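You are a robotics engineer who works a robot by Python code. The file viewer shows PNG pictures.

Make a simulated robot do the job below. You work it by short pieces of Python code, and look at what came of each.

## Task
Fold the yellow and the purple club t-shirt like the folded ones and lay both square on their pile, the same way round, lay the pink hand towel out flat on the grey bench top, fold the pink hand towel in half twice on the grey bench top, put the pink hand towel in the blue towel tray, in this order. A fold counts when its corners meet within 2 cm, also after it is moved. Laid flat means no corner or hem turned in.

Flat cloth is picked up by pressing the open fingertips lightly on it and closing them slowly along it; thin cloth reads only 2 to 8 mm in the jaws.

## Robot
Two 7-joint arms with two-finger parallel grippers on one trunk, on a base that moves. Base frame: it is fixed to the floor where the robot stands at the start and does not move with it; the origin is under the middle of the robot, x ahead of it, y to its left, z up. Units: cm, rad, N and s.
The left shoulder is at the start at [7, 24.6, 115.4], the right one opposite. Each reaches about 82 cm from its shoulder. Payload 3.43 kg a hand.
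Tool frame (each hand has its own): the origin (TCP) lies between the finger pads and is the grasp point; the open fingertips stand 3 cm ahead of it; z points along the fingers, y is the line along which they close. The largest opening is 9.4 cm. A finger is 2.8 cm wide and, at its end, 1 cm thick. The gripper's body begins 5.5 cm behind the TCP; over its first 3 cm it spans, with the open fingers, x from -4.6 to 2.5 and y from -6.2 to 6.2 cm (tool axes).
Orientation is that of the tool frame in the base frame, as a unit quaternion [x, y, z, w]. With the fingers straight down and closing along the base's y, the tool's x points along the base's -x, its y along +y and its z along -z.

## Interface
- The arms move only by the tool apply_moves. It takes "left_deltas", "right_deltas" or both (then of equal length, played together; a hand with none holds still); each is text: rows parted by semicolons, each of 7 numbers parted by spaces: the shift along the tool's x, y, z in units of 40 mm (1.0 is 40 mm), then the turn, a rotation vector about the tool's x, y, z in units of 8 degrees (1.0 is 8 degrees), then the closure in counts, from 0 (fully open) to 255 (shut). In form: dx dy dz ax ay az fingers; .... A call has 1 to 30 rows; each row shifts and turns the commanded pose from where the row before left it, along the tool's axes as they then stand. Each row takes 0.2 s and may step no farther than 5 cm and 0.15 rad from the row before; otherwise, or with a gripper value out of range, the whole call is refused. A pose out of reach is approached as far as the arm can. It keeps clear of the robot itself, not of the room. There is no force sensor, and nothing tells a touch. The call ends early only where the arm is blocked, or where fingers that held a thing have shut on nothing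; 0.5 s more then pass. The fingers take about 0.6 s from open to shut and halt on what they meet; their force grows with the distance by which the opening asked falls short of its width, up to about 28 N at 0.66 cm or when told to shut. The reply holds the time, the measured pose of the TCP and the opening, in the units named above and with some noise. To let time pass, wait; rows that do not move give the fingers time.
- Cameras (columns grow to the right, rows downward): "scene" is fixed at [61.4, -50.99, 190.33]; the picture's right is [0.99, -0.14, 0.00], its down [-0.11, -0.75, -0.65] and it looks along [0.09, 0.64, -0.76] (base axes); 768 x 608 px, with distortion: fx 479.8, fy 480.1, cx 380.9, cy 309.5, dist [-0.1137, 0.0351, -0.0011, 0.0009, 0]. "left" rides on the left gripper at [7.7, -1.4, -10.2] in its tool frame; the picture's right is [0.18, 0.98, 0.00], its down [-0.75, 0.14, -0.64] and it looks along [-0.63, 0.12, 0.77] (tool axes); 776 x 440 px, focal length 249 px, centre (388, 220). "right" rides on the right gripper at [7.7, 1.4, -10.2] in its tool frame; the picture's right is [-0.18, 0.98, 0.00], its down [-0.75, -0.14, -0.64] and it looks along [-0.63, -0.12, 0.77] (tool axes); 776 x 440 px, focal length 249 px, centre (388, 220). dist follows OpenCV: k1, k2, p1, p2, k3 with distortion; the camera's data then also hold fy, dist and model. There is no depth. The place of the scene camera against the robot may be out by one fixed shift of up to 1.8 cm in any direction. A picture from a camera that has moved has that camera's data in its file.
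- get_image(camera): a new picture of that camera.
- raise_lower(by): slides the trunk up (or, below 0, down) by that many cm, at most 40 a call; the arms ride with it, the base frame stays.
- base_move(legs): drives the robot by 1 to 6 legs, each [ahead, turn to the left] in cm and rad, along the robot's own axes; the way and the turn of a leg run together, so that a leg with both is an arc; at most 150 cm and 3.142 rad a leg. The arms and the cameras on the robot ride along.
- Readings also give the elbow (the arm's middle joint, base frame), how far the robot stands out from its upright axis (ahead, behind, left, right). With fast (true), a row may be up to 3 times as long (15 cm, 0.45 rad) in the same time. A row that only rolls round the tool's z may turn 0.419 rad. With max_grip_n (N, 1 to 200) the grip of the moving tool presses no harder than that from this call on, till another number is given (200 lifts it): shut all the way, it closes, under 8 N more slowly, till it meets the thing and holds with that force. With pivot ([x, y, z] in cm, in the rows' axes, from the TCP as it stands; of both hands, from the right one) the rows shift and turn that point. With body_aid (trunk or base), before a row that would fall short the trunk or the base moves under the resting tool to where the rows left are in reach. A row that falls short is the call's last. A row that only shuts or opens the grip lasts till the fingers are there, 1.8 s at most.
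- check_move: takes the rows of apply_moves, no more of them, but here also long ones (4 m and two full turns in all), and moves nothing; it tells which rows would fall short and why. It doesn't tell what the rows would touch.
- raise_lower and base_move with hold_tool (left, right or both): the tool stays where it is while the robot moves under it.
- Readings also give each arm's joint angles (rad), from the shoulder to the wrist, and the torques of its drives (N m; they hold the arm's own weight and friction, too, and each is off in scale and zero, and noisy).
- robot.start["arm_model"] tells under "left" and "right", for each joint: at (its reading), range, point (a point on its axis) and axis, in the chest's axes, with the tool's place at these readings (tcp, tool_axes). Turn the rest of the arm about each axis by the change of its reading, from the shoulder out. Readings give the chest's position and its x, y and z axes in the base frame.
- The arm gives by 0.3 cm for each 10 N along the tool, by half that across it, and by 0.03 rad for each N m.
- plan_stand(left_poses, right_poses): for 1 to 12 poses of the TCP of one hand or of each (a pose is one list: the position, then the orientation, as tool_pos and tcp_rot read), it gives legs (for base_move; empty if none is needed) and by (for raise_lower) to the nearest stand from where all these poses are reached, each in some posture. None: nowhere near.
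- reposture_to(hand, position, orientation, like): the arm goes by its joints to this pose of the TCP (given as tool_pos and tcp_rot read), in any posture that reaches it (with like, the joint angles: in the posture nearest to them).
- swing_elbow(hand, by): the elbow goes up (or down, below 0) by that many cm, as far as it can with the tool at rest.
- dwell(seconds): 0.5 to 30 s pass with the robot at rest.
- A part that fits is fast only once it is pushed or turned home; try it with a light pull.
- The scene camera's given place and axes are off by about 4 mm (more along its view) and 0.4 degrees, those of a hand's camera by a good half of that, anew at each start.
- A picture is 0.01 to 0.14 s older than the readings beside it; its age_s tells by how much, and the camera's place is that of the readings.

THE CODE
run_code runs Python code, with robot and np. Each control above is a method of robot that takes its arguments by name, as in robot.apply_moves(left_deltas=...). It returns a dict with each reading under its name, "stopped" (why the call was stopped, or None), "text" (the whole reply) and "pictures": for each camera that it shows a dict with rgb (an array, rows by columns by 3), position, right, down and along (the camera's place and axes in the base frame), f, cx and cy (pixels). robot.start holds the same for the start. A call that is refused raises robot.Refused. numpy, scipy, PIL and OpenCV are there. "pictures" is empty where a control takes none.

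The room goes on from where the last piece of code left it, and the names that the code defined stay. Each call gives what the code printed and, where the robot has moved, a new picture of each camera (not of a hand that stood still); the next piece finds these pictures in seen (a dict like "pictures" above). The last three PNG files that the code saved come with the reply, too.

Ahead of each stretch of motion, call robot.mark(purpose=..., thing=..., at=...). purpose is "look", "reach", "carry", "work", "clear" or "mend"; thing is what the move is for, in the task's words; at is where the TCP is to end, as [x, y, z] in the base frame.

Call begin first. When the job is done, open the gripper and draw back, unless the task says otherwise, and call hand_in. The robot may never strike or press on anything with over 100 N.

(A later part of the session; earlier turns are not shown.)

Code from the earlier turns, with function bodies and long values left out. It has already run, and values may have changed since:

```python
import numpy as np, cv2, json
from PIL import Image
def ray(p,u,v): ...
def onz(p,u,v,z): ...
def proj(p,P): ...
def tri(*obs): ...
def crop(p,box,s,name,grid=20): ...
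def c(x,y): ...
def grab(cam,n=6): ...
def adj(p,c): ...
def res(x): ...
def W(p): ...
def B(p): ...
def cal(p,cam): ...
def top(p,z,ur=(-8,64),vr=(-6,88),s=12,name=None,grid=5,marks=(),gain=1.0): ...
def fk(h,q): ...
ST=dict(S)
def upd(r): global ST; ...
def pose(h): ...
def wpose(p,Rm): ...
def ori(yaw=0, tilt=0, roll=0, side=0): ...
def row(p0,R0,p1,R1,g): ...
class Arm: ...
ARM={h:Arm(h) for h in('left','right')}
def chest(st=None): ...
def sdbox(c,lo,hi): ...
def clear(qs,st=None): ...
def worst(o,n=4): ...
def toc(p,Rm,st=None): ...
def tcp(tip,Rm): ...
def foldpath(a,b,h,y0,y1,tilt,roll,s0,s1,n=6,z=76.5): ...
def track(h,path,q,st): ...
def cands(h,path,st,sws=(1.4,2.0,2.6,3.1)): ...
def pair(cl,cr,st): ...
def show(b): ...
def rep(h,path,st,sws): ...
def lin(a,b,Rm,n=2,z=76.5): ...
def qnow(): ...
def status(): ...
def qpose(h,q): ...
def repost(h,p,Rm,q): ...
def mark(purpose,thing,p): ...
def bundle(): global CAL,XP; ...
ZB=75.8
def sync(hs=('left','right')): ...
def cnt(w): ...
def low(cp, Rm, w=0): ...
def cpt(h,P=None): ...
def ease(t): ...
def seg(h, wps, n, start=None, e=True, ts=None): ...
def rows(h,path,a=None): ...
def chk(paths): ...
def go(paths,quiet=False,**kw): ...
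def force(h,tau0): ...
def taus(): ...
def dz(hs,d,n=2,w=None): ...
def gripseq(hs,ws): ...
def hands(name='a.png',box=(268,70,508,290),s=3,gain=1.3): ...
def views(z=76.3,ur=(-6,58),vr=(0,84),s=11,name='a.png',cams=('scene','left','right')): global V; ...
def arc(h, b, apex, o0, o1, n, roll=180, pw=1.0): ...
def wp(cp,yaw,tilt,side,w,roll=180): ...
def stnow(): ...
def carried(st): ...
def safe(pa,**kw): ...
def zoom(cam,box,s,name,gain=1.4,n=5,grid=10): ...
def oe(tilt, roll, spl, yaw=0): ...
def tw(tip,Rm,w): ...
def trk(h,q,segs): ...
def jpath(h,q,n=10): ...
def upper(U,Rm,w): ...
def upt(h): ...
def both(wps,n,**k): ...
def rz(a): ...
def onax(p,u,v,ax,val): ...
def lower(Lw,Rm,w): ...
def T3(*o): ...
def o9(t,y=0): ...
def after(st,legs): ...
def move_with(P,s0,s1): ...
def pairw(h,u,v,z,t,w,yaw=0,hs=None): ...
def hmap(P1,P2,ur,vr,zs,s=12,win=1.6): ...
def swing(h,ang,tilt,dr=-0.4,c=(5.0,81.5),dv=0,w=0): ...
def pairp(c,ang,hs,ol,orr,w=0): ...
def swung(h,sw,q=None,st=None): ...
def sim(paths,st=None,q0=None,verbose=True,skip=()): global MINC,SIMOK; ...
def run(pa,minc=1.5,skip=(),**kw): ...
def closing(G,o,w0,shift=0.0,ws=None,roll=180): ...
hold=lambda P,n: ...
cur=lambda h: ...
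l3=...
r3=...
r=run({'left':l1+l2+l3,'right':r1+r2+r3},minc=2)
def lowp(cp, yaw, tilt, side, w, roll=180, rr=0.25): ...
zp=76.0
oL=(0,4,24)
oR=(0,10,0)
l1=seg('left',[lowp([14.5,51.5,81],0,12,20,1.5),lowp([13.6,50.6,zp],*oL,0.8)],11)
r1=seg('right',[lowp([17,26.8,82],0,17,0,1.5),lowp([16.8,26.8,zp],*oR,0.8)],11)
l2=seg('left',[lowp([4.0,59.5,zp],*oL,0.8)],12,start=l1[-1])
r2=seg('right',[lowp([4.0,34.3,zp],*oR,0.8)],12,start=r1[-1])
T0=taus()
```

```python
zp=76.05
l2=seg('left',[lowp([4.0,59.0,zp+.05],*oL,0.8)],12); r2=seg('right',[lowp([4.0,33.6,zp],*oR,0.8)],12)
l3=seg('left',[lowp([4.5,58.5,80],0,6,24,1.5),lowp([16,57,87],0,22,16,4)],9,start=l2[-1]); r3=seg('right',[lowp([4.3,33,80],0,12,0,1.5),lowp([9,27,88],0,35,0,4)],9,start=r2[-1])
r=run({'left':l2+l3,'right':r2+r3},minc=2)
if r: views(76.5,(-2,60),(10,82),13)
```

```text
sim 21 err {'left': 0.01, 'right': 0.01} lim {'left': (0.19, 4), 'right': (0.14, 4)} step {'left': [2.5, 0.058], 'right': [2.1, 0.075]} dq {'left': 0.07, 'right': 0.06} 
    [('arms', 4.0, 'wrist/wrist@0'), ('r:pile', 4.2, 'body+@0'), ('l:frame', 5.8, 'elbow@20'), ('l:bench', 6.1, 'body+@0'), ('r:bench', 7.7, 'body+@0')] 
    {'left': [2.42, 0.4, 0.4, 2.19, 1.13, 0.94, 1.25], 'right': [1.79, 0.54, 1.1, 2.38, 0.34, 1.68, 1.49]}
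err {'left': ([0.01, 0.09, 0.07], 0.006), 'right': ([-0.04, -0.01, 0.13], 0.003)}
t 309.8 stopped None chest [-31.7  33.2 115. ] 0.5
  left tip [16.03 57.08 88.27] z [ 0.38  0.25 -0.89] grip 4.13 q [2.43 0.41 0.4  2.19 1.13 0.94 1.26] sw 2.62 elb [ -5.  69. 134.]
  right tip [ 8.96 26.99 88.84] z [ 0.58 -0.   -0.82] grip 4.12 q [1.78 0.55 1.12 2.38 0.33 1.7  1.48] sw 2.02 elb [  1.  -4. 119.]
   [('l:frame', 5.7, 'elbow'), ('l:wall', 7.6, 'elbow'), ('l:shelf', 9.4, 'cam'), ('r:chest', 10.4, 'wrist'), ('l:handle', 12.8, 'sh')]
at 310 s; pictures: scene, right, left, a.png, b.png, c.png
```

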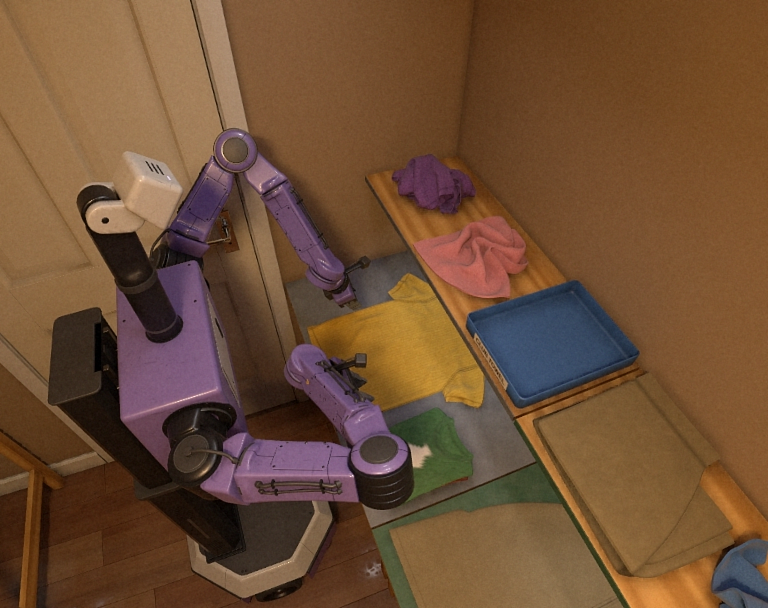

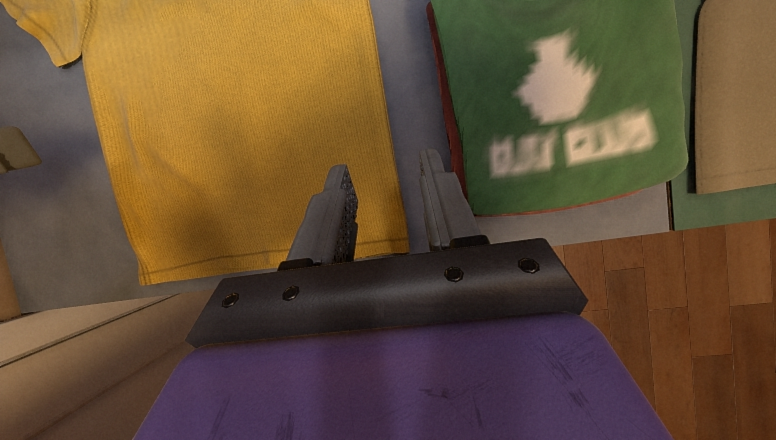

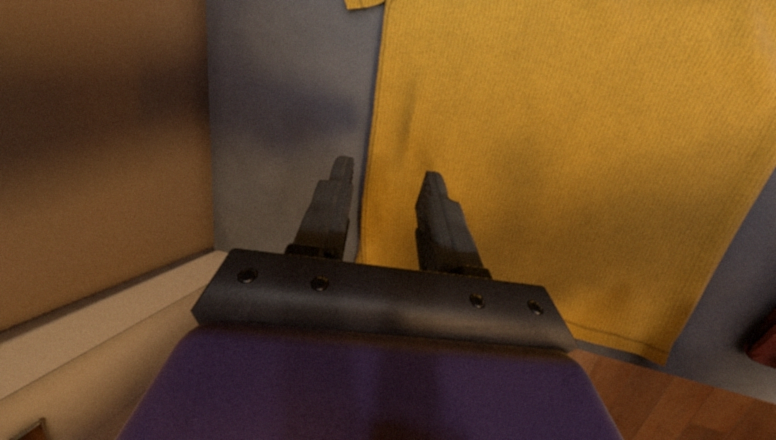

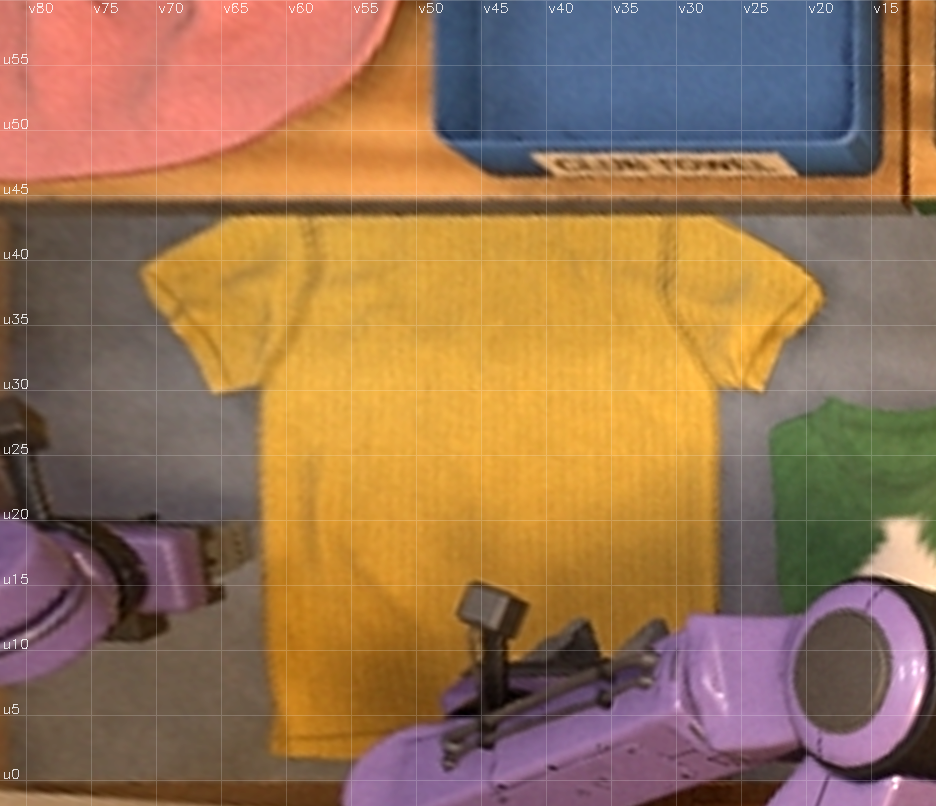

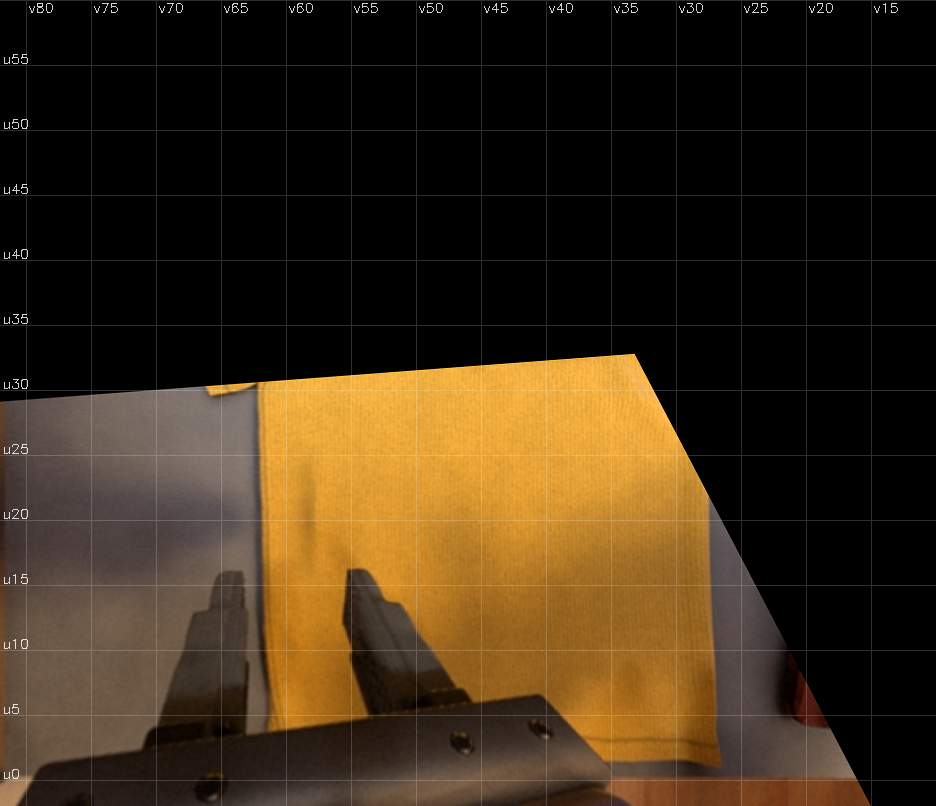

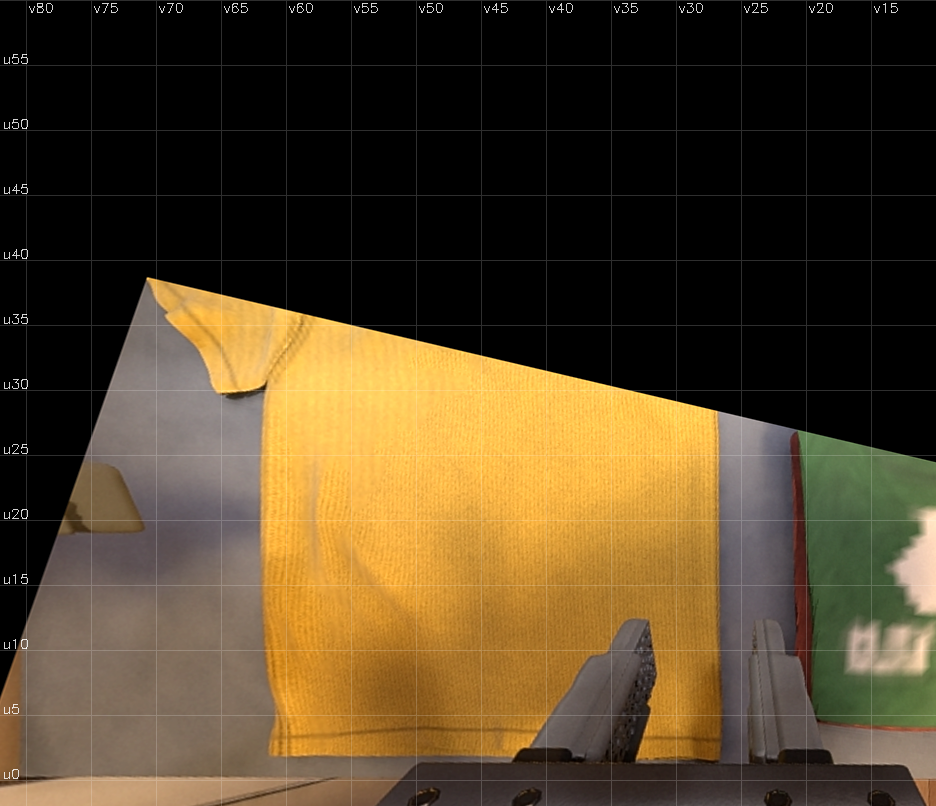

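```python
import linecache
ks=sorted([k for k in linecache.cache if k.startswith('code')],key=lambda k:int(k[4:]))
GL=np.array([35.3,21.8,ZB]); oL=(-26,42,0); GRr=np.array([2.5,28.0,ZB]); oR=(0,15,0)
pl=seg('left',[wp([28,38,86],-15,38,5,4.2),wp(GL+[-.5,1.5,5.5],*oL,4.2),wp(GL+[0,0,2.2],*oL,4.2)],16)
pr=seg('right',[wp(GRr+[.5,0,6],0,20,0,4.2),wp(GRr+[0,0,2.2],*oR,4.2)],16)
mark('reach','yellow club t-shirt',pl[-1][0])
r=run({'left':pl,'right':pr},minc=1.5)
if r:
    V={k:cal(grab(k,5),k) for k in ('left','right')}
    a=top(V['left'],76.4,(26,50),(12,40),26,grid=2,gain=1.9); b=top(V['right'],76.2,(-4,20),(20,48),26,grid=2,gain=1.4)
    Image.fromarray(np.hstack([a,b])).save('a.png')
```

```text
sim 16 err {'left': 0, 'right': 0.01} lim {'left': (0.15, 2), 'right': (0.13, 4)} step {'left': [3.7, 0.068], 'right': [0.9, 0.031]} dq {'left': 0.15, 'right': 0.02} 
    [('l:pile', 3.3, 'body+@15'), ('l:shelf', 3.6, 'cam@8'), ('l:frame', 6.0, 'elbow@0'), ('r:pile', 7.1, 'body+@15'), ('arms', 7.1, 'fa3/cam@15')] 
    {'left': [1.52, -0.25, 0.79, 0.78, 1.28, 0.5, 0.88], 'right': [1.51, 0.51, 1.11, 2.21, 0.51, 1.53, 1.42]}
err {'left': ([-0.03, 0.04, 0.12], 0.006), 'right': ([0.02, -0.05, 0.14], 0.002)}
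t 313.5 stopped None chest [-31.7  33.2 115. ] 0.5
  left tip [36.2  21.38 79.06] z [ 0.6  -0.3  -0.74] grip 4.13 q [ 1.52 -0.25  0.8   0.8   1.27  0.5   0.9 ] sw 2.43 elb [  3.  49. 112.]
  right tip [ 3.88 27.95 78.5 ] z [ 0.26  0.   -0.97] grip 4.12 q [1.52 0.51 1.11 2.22 0.51 1.53 1.42] sw 1.89 elb [  2.  -3. 112.]
   [('l:pile', 3.4, 'body+'), ('arms', 7.1, 'fa3/cam'), ('r:pile', 7.2, 'body+'), ('l:bench', 7.4, 'body-'), ('l:shelf', 8.1, 'wrist')]
at 313 s; pictures: scene, right, left, a.png
```

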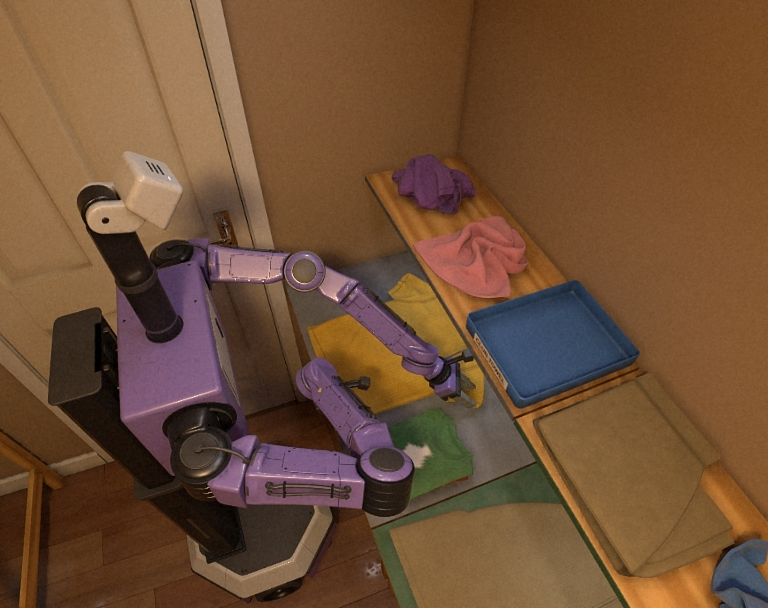

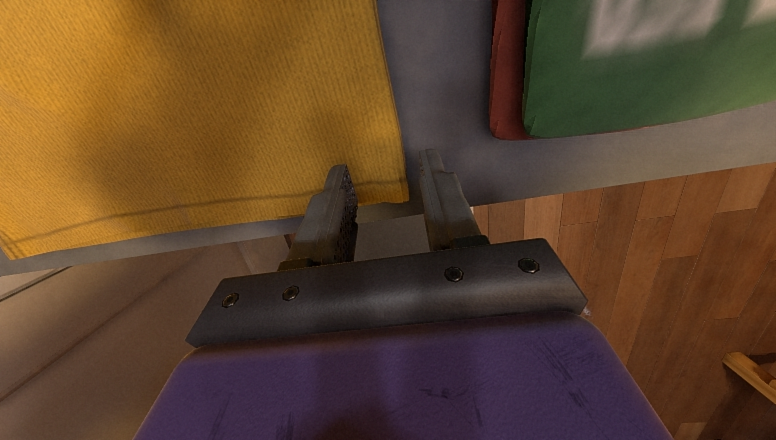

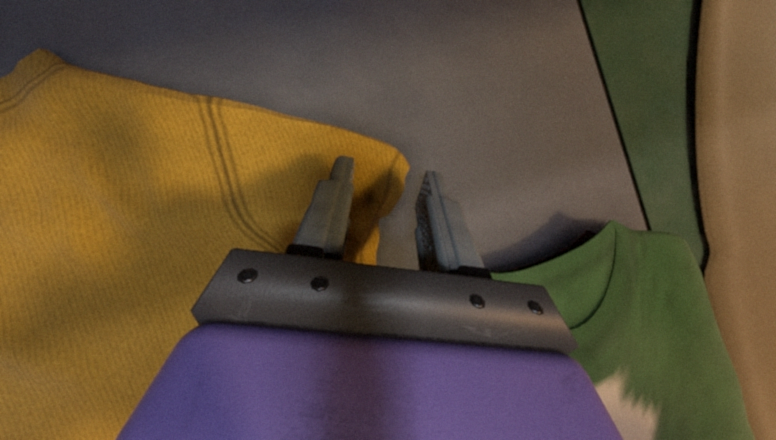

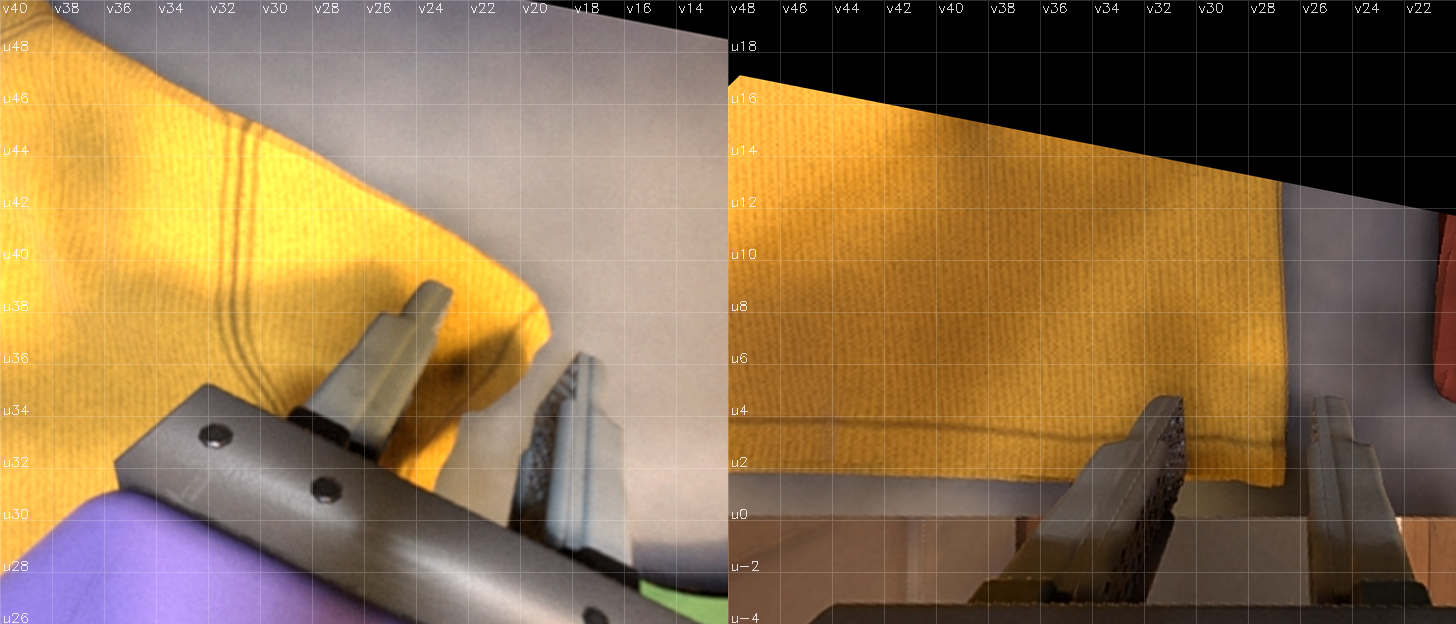

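```python
GL=np.array([35.6,21.6,ZB]); GRr=np.array([2.3,27.9,ZB])
pl=seg('left',[wp(GL,*oL,4.2)],3)+closing(GL,oL,4.2,1.7); pr=seg('right',[wp(GRr,*oR,4.2)],3)+closing(GRr,oR,4.2,1.7)
r=run({'left':pl,'right':pr},minc=1.0)
print({h:cpt(h).round(2) for h in ARM})
if r and min(ST['left_grip_width'],ST['right_grip_width'])>0.15:
    pa={'left':arc('left',[36.4,45.8,ZB+2.5],ZB+9.5,oL,(15,42,-25),20),'right':arc('right',[2.3,39.3,ZB+2.1],ZB+4.8,oR,(0,15,-32),20)}
    mark('work','yellow club t-shirt',pa['left'][-1][0])
    if run(pa,minc=1.0): views(76.8,(-2,58),(15,80),14)
```

```text
sim 10 err {'left': 0, 'right': 0.01} lim {'left': (0.11, 2), 'right': (0.31, 4)} step {'left': [1.0, 0], 'right': [1.0, 0]} dq {'left': 0.06, 'right': 0.02} 
    [('l:pile', 1.1, 'body+@2'), ('l:bench', 5.0, 'body+@2'), ('r:pile', 5.4, 'body+@2'), ('arms', 7.2, 'fa3/cam@0'), ('r:bench', 7.3, 'body-@2')] 
    {'left': [1.43, -0.25, 0.81, 0.67, 1.32, 0.47, 0.77], 'right': [1.46, 0.44, 1.1, 2.14, 0.47, 1.52, 1.46]}
err {'left': ([-0.15, -0.03, 0.37], 0.012), 'right': ([-0.12, -0.08, 0.39], 0.004)}
t 320.7 stopped None chest [-31.8  33.2 115. ] 0.5
  left tip [37.14 22.62 77.13] z [ 0.61 -0.3  -0.74] grip 0.38 q [ 1.44 -0.24  0.81  0.7   1.3   0.46  0.81] sw 2.38 elb [  2.  49. 110.]
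  right tip [ 3.54 29.52 76.55] z [ 0.26  0.   -0.97] grip 0.36 q [1.46 0.44 1.1  2.15 0.48 1.52 1.46] sw 1.88 elb [  3.  -1. 111.]
   [('l:pile', 1.9, 'body+'), ('l:bench', 5.4, 'body-'), ('r:pile', 6.5, 'body+'), ('r:bench', 7.7, 'body+'), ('arms', 7.8, 'fa3/cam')]
{'left': array([36.22, 23.07, 76.18]), 'right': array([ 2.19, 29.53, 76.19])}
sim 20 err {'left': 0, 'right': 0.01} lim {'left': (0.17, 2), 'right': (0.03, 2)} step {'left': [2.0, 0.07], 'right': [1.0, 0.047]} dq {'left': 0.1, 'right': 0.07} 
    [('l:shelf', 2.5, 'wrist@8'), ('l:pile', 2.5, 'body+@0'), ('l:bench', 5.5, 'body-@19'), ('r:bench', 6.2, 'body-@19'), ('arms', 6.4, 'wrist/cam@19')] 
    {'left': [1.6, 0.43, 0.88, 1.4, 0.39, 0.63, 2.11], 'right': [1.54, -0.37, 1.03, 1.42, 0.82, 2.01, 1.08]}
err {'left': ([-0.06, 0.07, 0.1], 0.005), 'right': ([0.05, -0.06, 0.1], 0.004)}
t 325.3 stopped None chest [-31.7  33.3 115.1] 0.5
  left tip [37.23 46.51 79.25] z [ 0.73 -0.14 -0.67] grip 0.36 q [1.59 0.45 0.9  1.41 0.38 0.64 2.09] sw 2.15 elb [  2.  69. 114.]
  right tip [ 3.69 39.43 78.3 ] z [ 0.26 -0.51 -0.82] grip 0.34 q [ 1.52 -0.36  1.05  1.42  0.78  2.04  1.06] sw 2.18 elb [  1.  21. 112.]
   [('l:bench', 5.6, 'body-'), ('l:frame', 6.2, 'elbow'), ('arms', 6.3, 'wrist/cam'), ('r:bench', 6.3, 'body-'), ('l:wall', 7.4, 'elbow')]
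at 325 s; pictures: scene, right, left, a.png, b.png, c.png
```

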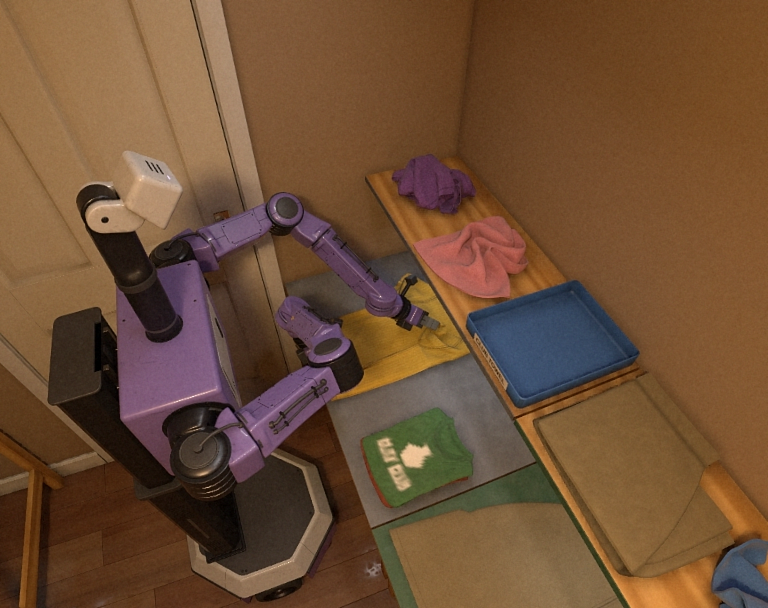

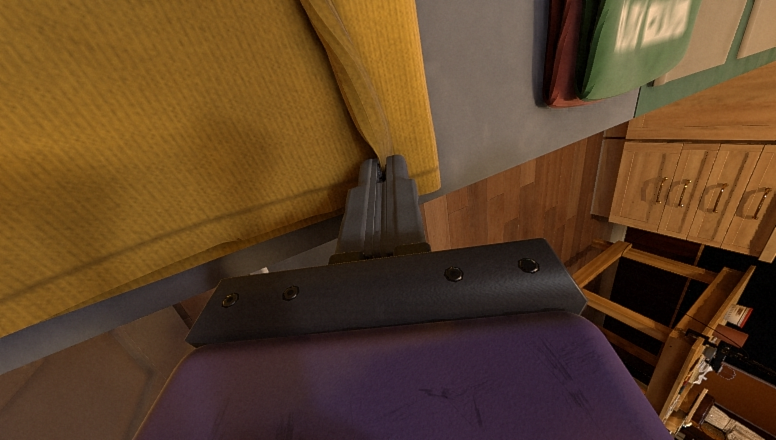

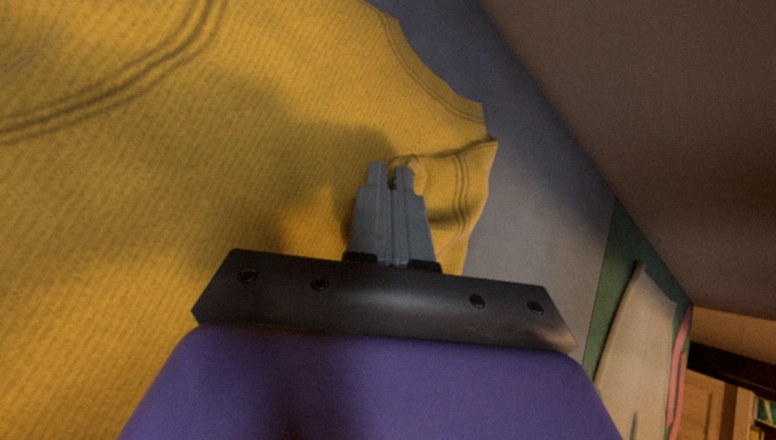

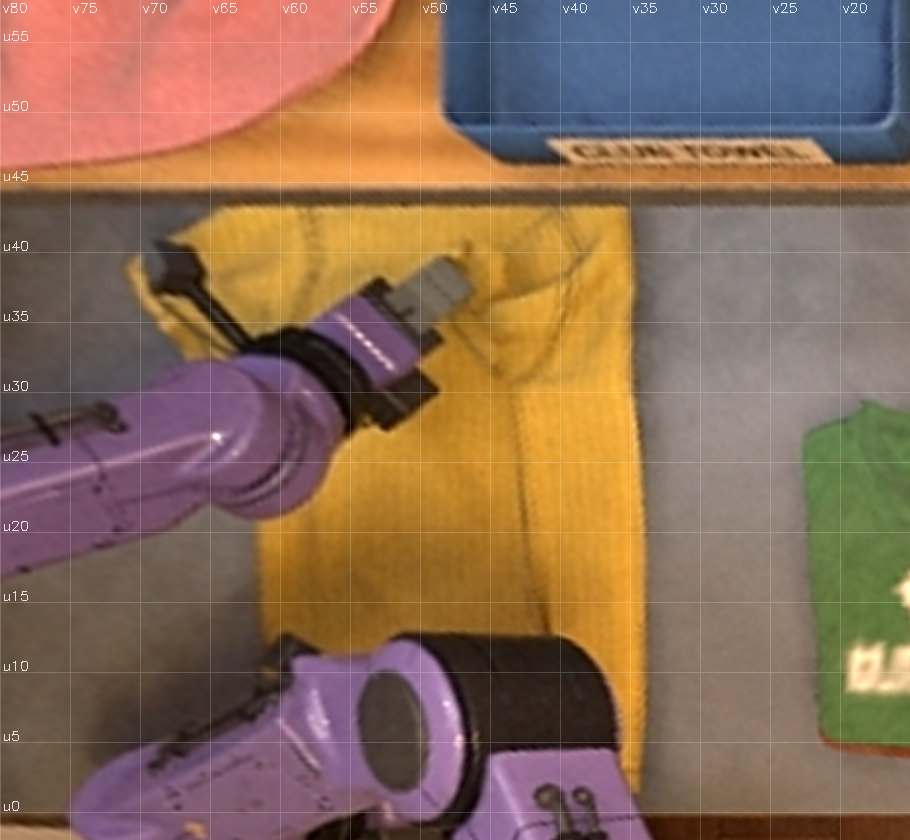

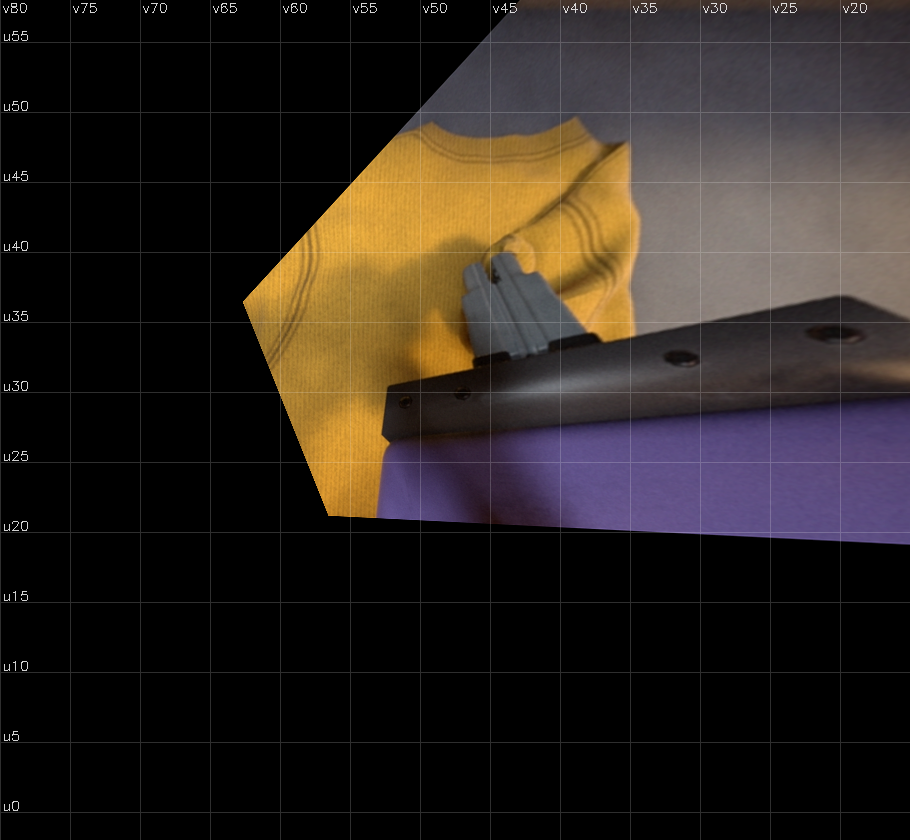

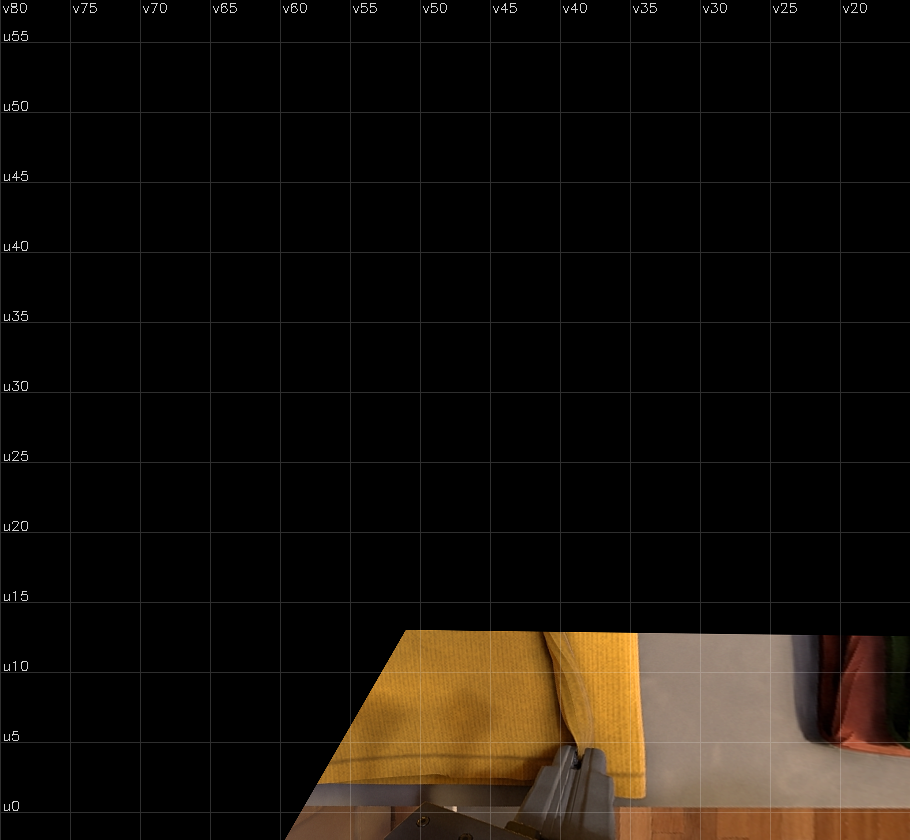

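```python
pr=seg('right',[wp([2.5,40.2,ZB+2.0],0,15,-33,0)],2)
pr+=seg('right',[wp([2.5,40.6,ZB+2.0],0,13,-22,2.2),wp([2.5,40.9,ZB+1.5],0,10,-6,2.2),wp([2.5,42.3,ZB+1.3],0,10,0,2.2),wp([2.5,46.0,ZB+1.25],0,10,0,2.2),wp([3,48,ZB+5],0,15,5,3.2)],16,start=pr[-1],ts=[0,.2,.38,.5,.78,1],e=False)
pl=seg('left',[wp([36.4,45.9,ZB+2.4],15,42,-26,0)],2)
pl+=seg('left',[wp([36.4,46.9,ZB+2.5],15,42,-20,2.2),wp([36.4,48.3,ZB+2.1],15,42,-10,2.2),wp([36.4,50,ZB+1.8],15,42,-6,2.2),wp([36.4,54,ZB+1.7],15,42,-1,2.2),wp([35.5,56,ZB+5.5],15,44,3,3.2)],16,start=pl[-1],ts=[0,.2,.38,.5,.78,1],e=False)
mark('work','yellow club t-shirt',pl[-1][0])
if run({'left':pl,'right':pr},minc=1.5): views(76.8,(-2,58),(15,80),14)
```

```text
sim 18 err {'left': 0.01, 'right': 0} lim {'left': (0.7, 2), 'right': (0.0, 2)} step {'left': [1.6, 0.061], 'right': [1.6, 0.099]} dq {'left': 0.06, 'right': 0.09} 
    [('l:bench', 5.3, 'body-@1'), ('r:bench', 6.0, 'body-@1'), ('l:frame', 6.0, 'elbow@1'), ('arms', 6.0, 'wrist/cam@1'), ('l:shelf', 6.4, 'wrist@17')] 
    {'left': [1.85, 0.36, 0.62, 1.47, 0.69, 0.87, 1.64], 'right': [1.38, -0.06, 1.35, 1.7, 0.58, 1.65, 1.38]}
err {'left': ([-0.05, 0.05, 0.08], 0.007), 'right': ([0.0, -0.03, 0.18], 0.005)}
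t 329.6 stopped None chest [-31.7  33.3 115.2] 0.5
  left tip [36.43 56.25 82.34] z [ 0.66  0.21 -0.72] grip 3.23 q [1.86 0.37 0.61 1.48 0.69 0.86 1.64] sw 2.44 elb [  2.  67. 121.]
  right tip [ 4.36 47.92 81.34] z [ 0.26  0.08 -0.96] grip 3.23 q [ 1.35 -0.05  1.37  1.7   0.54  1.68  1.35] sw 1.75 elb [  3.  13. 108.]
   [('l:shelf', 6.2, 'wrist'), ('arms', 7.3, 'wrist/cam'), ('l:frame', 7.8, 'elbow'), ('l:wall', 9.1, 'elbow'), ('l:bench', 10.3, 'body+')]
at 330 s; pictures: scene, right, left, a.png, b.png, c.png
```

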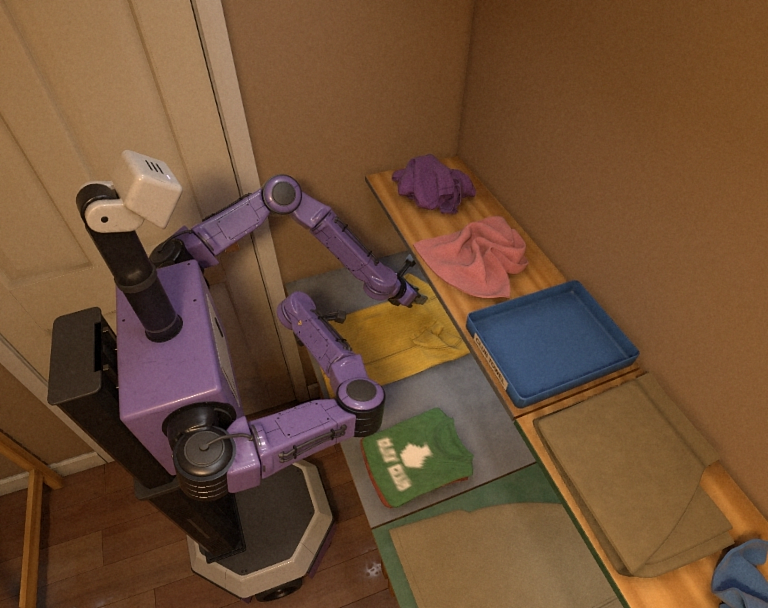

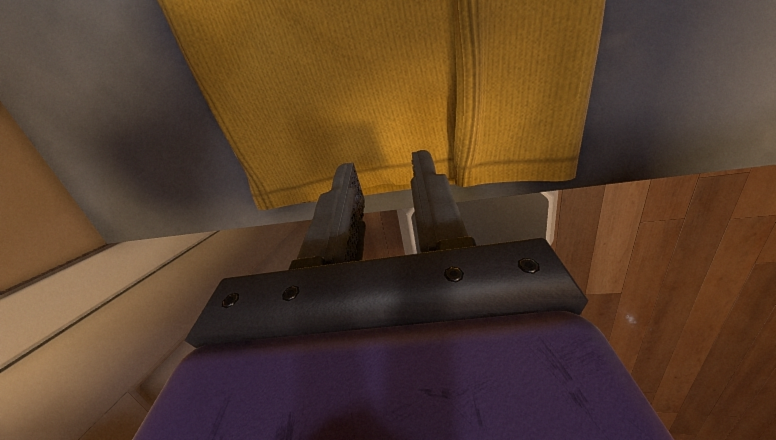

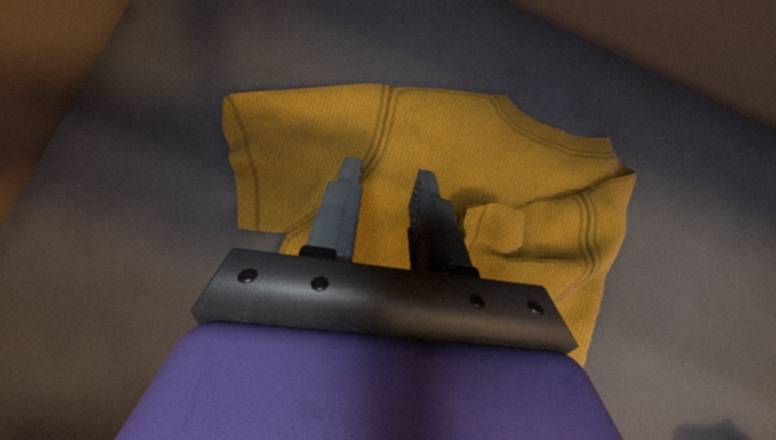

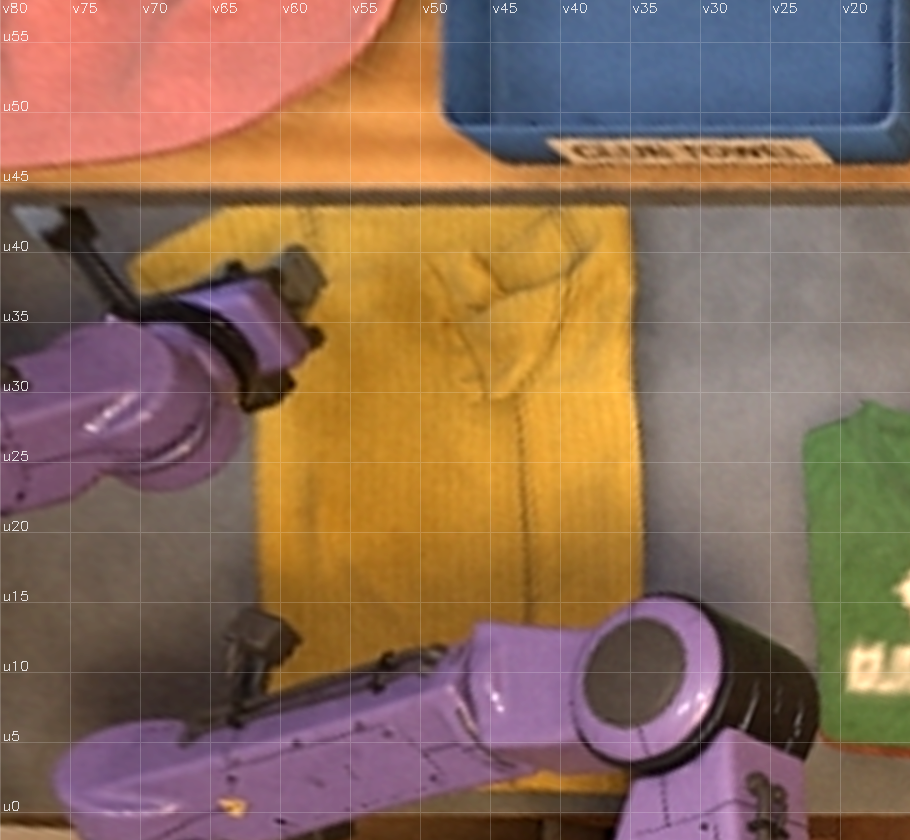

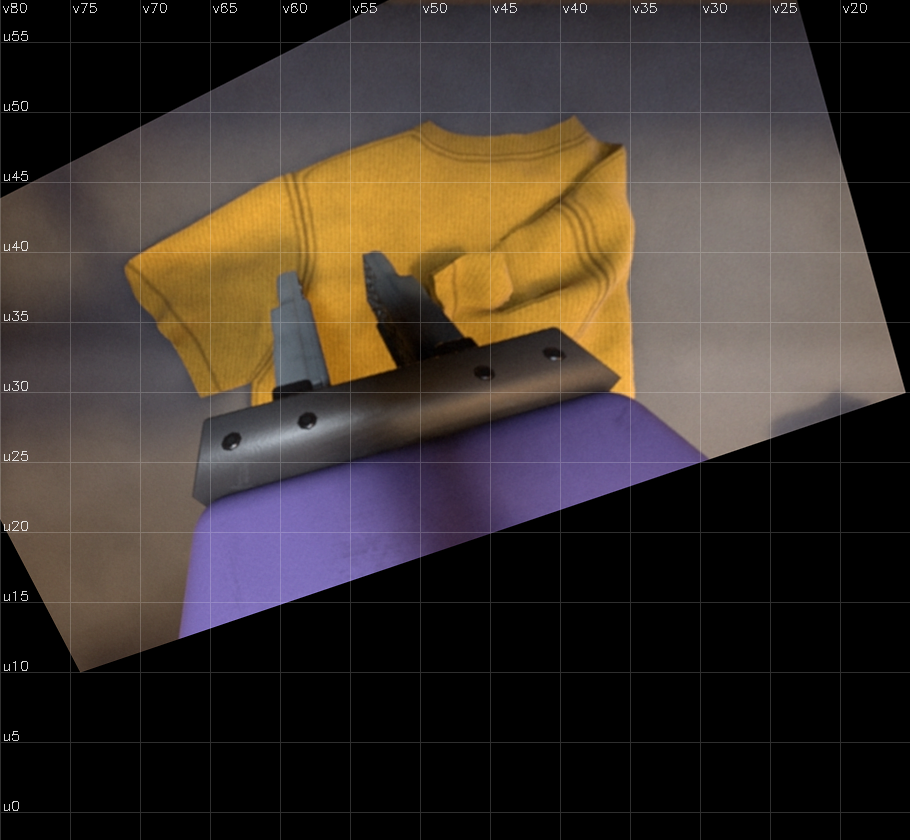

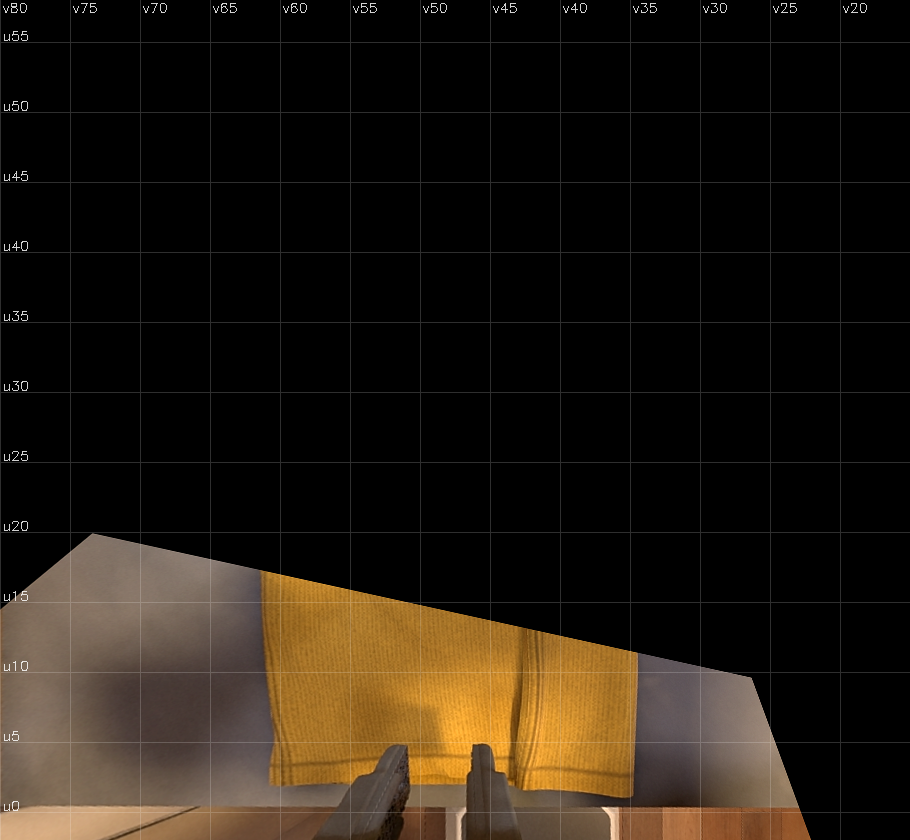

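```python
VL=zoom('left',(400,130,660,300),6,'a.png',gain=2.0,n=14,grid=10)
VS=zoom('scene',(400,305,475,375),14,'b.png',gain=1.3,n=14,grid=5)
```

```text
at 330 s; pictures: a.png, b.png
```

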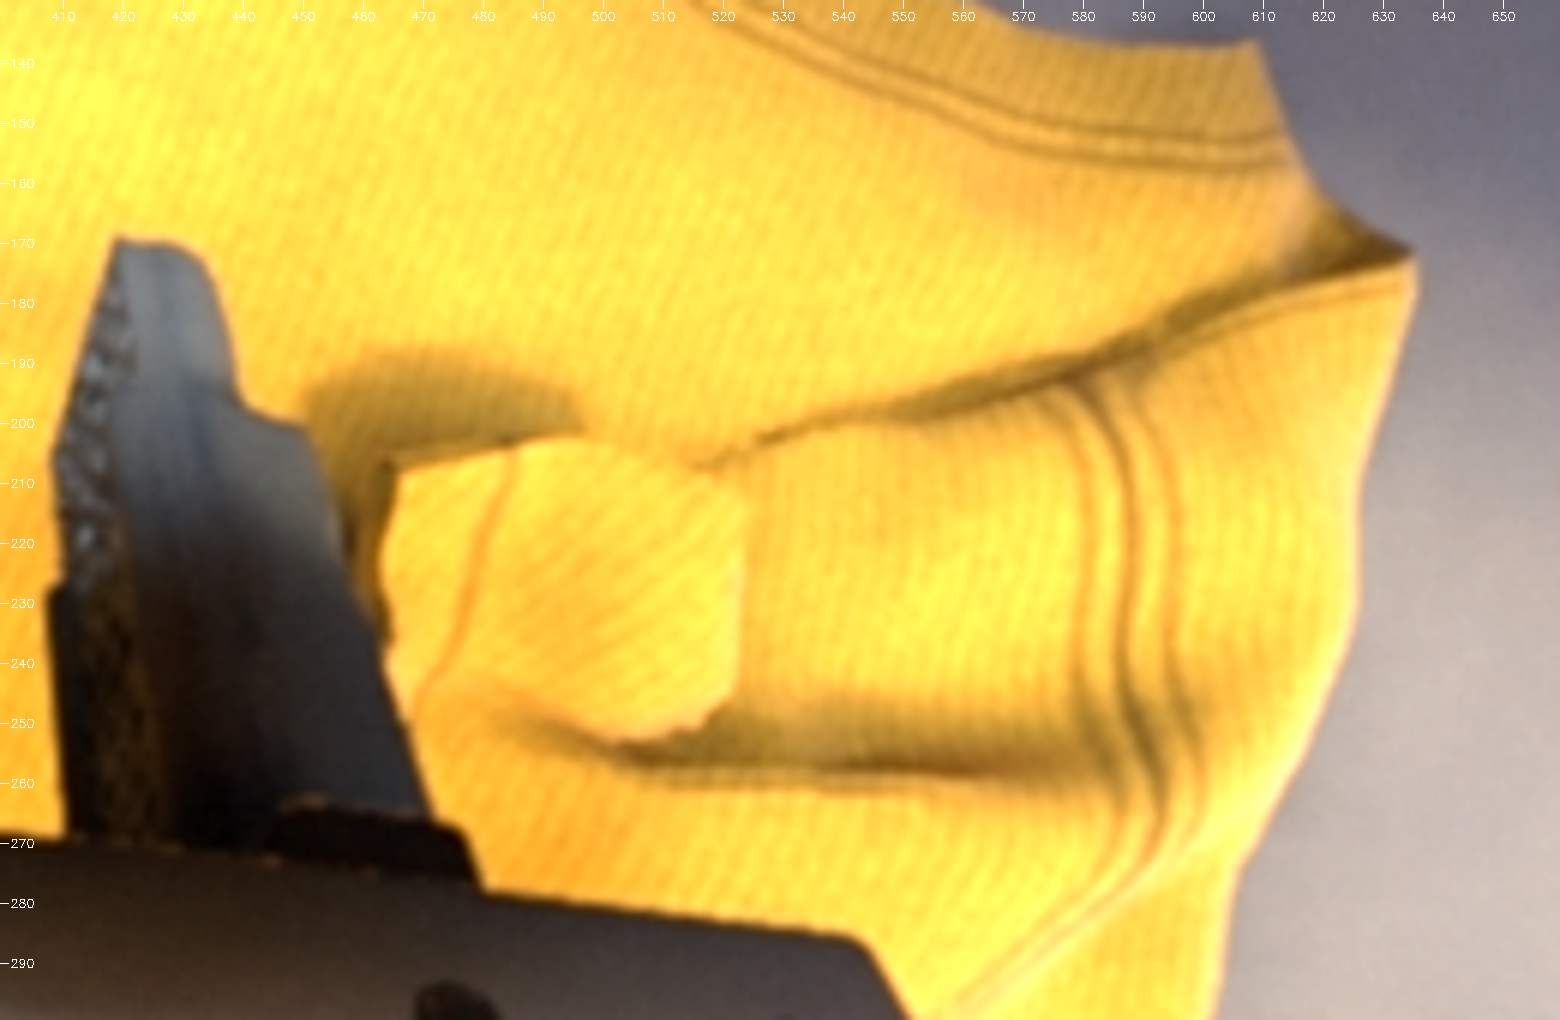

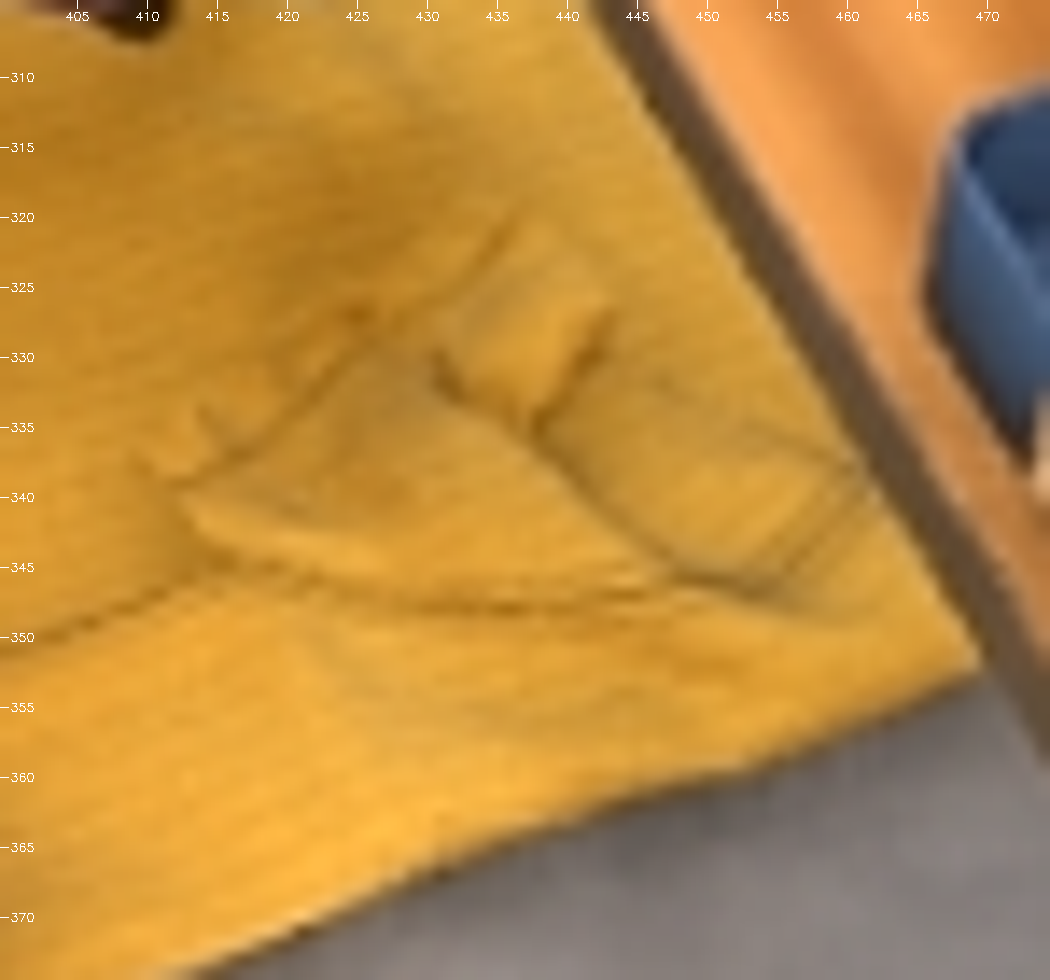

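```python
print('corner',T3((VL,466,207),(VS,435,316.5)),'stitch top',T3((VL,485,204),(VS,437,319.5)))
print('fold top',T3((VL,521,210),(VS,443,326)),'fold low',T3((VL,519,248),(VS,438,335)),'stitch kink',T3((VL,470,246),(VS,428,328)))
for z in (77.5,78,78.5,79): print(z,[B(onz(VL,*x,z)).round(1)[:2].tolist() for x in [(466,207),(463,225),(464,240),(523,225)]])
```

```text
corner (array([38.4, 49.6, 78.4]), [0.38, 0.38]) stitch top (array([38.8, 48.3, 78.5]), [0.02, 0.02])
fold top (array([39.5, 45.4, 78.5]), [0.04, 0.04]) fold low (array([37. , 43.7, 77.3]), [0.14, 0.14]) stitch kink (array([35.6, 47.6, 76.8]), [0.11, 0.11])
77.5 [[38.2, 49.4], [36.7, 49.1], [35.6, 48.5], [38.7, 44.3]]
78 [[38.1, 49.5], [36.6, 49.2], [35.6, 48.7], [38.6, 44.6]]
78.5 [[38.0, 49.7], [36.5, 49.4], [35.5, 48.9], [38.4, 44.9]]
79 [[37.8, 49.9], [36.4, 49.6], [35.4, 49.1], [38.3, 45.1]]
at 330 s; pictures: none, as the robot has not moved
```

```python
G=np.array([37.4,49.0,77.05]); o=(12,42,0)
pl=seg('left',[wp(G+[-.3,1,3.6],13,43,1,3.6),wp(G,*o,3.6)],7)+closing(G,o,3.6,-1.2)
mark('mend','yellow club t-shirt',pl[-1][0])
if run({'left':pl},minc=1.5) and ST['left_grip_width']>0.12:
    pl=seg('left',[wp([37.2,49.3,78.3],13,42,-10,0),wp([37.2,51.3,78.0],15,42,-22,0)],7)
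    run({'left':pl})
VL=zoom('left',(300,60,660,300),4,'a.png',gain=2.0,n=6,grid=20); a=top(VL,77,(25,55),(28,62),26,'b.png',gain=1.7)
VS=zoom('scene',(380,290,480,380),10,'c.png',gain=1.3,n=8,grid=5)
```

```text
sim 13 err {'left': 0} lim {'left': (0.57, 2)} step {'left': [1.8, 0.016]} dq {'left': 0.05} 
    [('l:shelf', 5.8, 'wrist@2'), ('arms', 5.9, 'fa2/cam@11'), ('l:bench', 6.3, 'body+@11'), ('l:frame', 8.8, 'elbow@0'), ('l:wall', 10.0, 'elbow@0')] 
    {'left': [1.66, 0.17, 0.7, 1.2, 0.8, 0.8, 1.58]}
err {'left': ([-0.05, 0.04, 0.03], 0.001)}
t 332.4 stopped None chest [-31.7  33.2 115. ] 0.5
  left tip [38.62 48.08 78.02] z [ 0.65  0.14 -0.74] grip 0.18 q [1.68 0.17 0.68 1.21 0.81 0.79 1.6 ] sw 2.46 elb [  4.  61. 116.]
  right tip [ 4.35 47.91 81.32] z [ 0.26  0.08 -0.96] grip 3.23 q [ 1.36 -0.06  1.37  1.7   0.54  1.69  1.35] sw 1.76 elb [  3.  13. 108.]
   [('arms', 6.0, 'fa2/cam'), ('l:bench', 6.3, 'body-'), ('l:shelf', 7.6, 'fa2'), ('r:bench', 12.2, 'body+'), ('l:handle', 12.4, 'ua2')]
sim 7 err {'left': 0} lim {'left': (0.6, 2)} step {'left': [0.9, 0.074]} dq {'left': 0.08} 
    [('l:frame', 4.4, 'elbow@6'), ('l:bench', 5.5, 'body-@6'), ('l:wall', 5.7, 'elbow@6'), ('arms', 6.4, 'fa2/cam@0'), ('l:handle', 6.7, 'ua2@6')] 
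    {'left': [1.63, 0.51, 0.83, 1.39, 0.45, 0.56, 2.03]}
err {'left': ([-0.13, 0.05, 0.09], 0.002)}
t 334.4 stopped None chest [-31.7  33.3 115. ] 0.5
  left tip [37.98 51.96 78.96] z [ 0.72 -0.1  -0.69] grip 0.18 q [1.63 0.52 0.84 1.4  0.44 0.57 2.02] sw 2.18 elb [  1.  71. 114.]
  right tip [ 4.35 47.91 81.31] z [ 0.26  0.08 -0.96] grip 3.23 q [ 1.36 -0.05  1.37  1.7   0.54  1.68  1.35] sw 1.76 elb [  3.  13. 108.]
   [('l:frame', 4.1, 'elbow'), ('l:wall', 5.5, 'elbow'), ('l:bench', 5.6, 'body-'), ('l:handle', 6.6, 'ua2'), ('arms', 8.6, 'wrist/cam')]
at 338 s; pictures: scene, left, a.png, b.png, c.png
```

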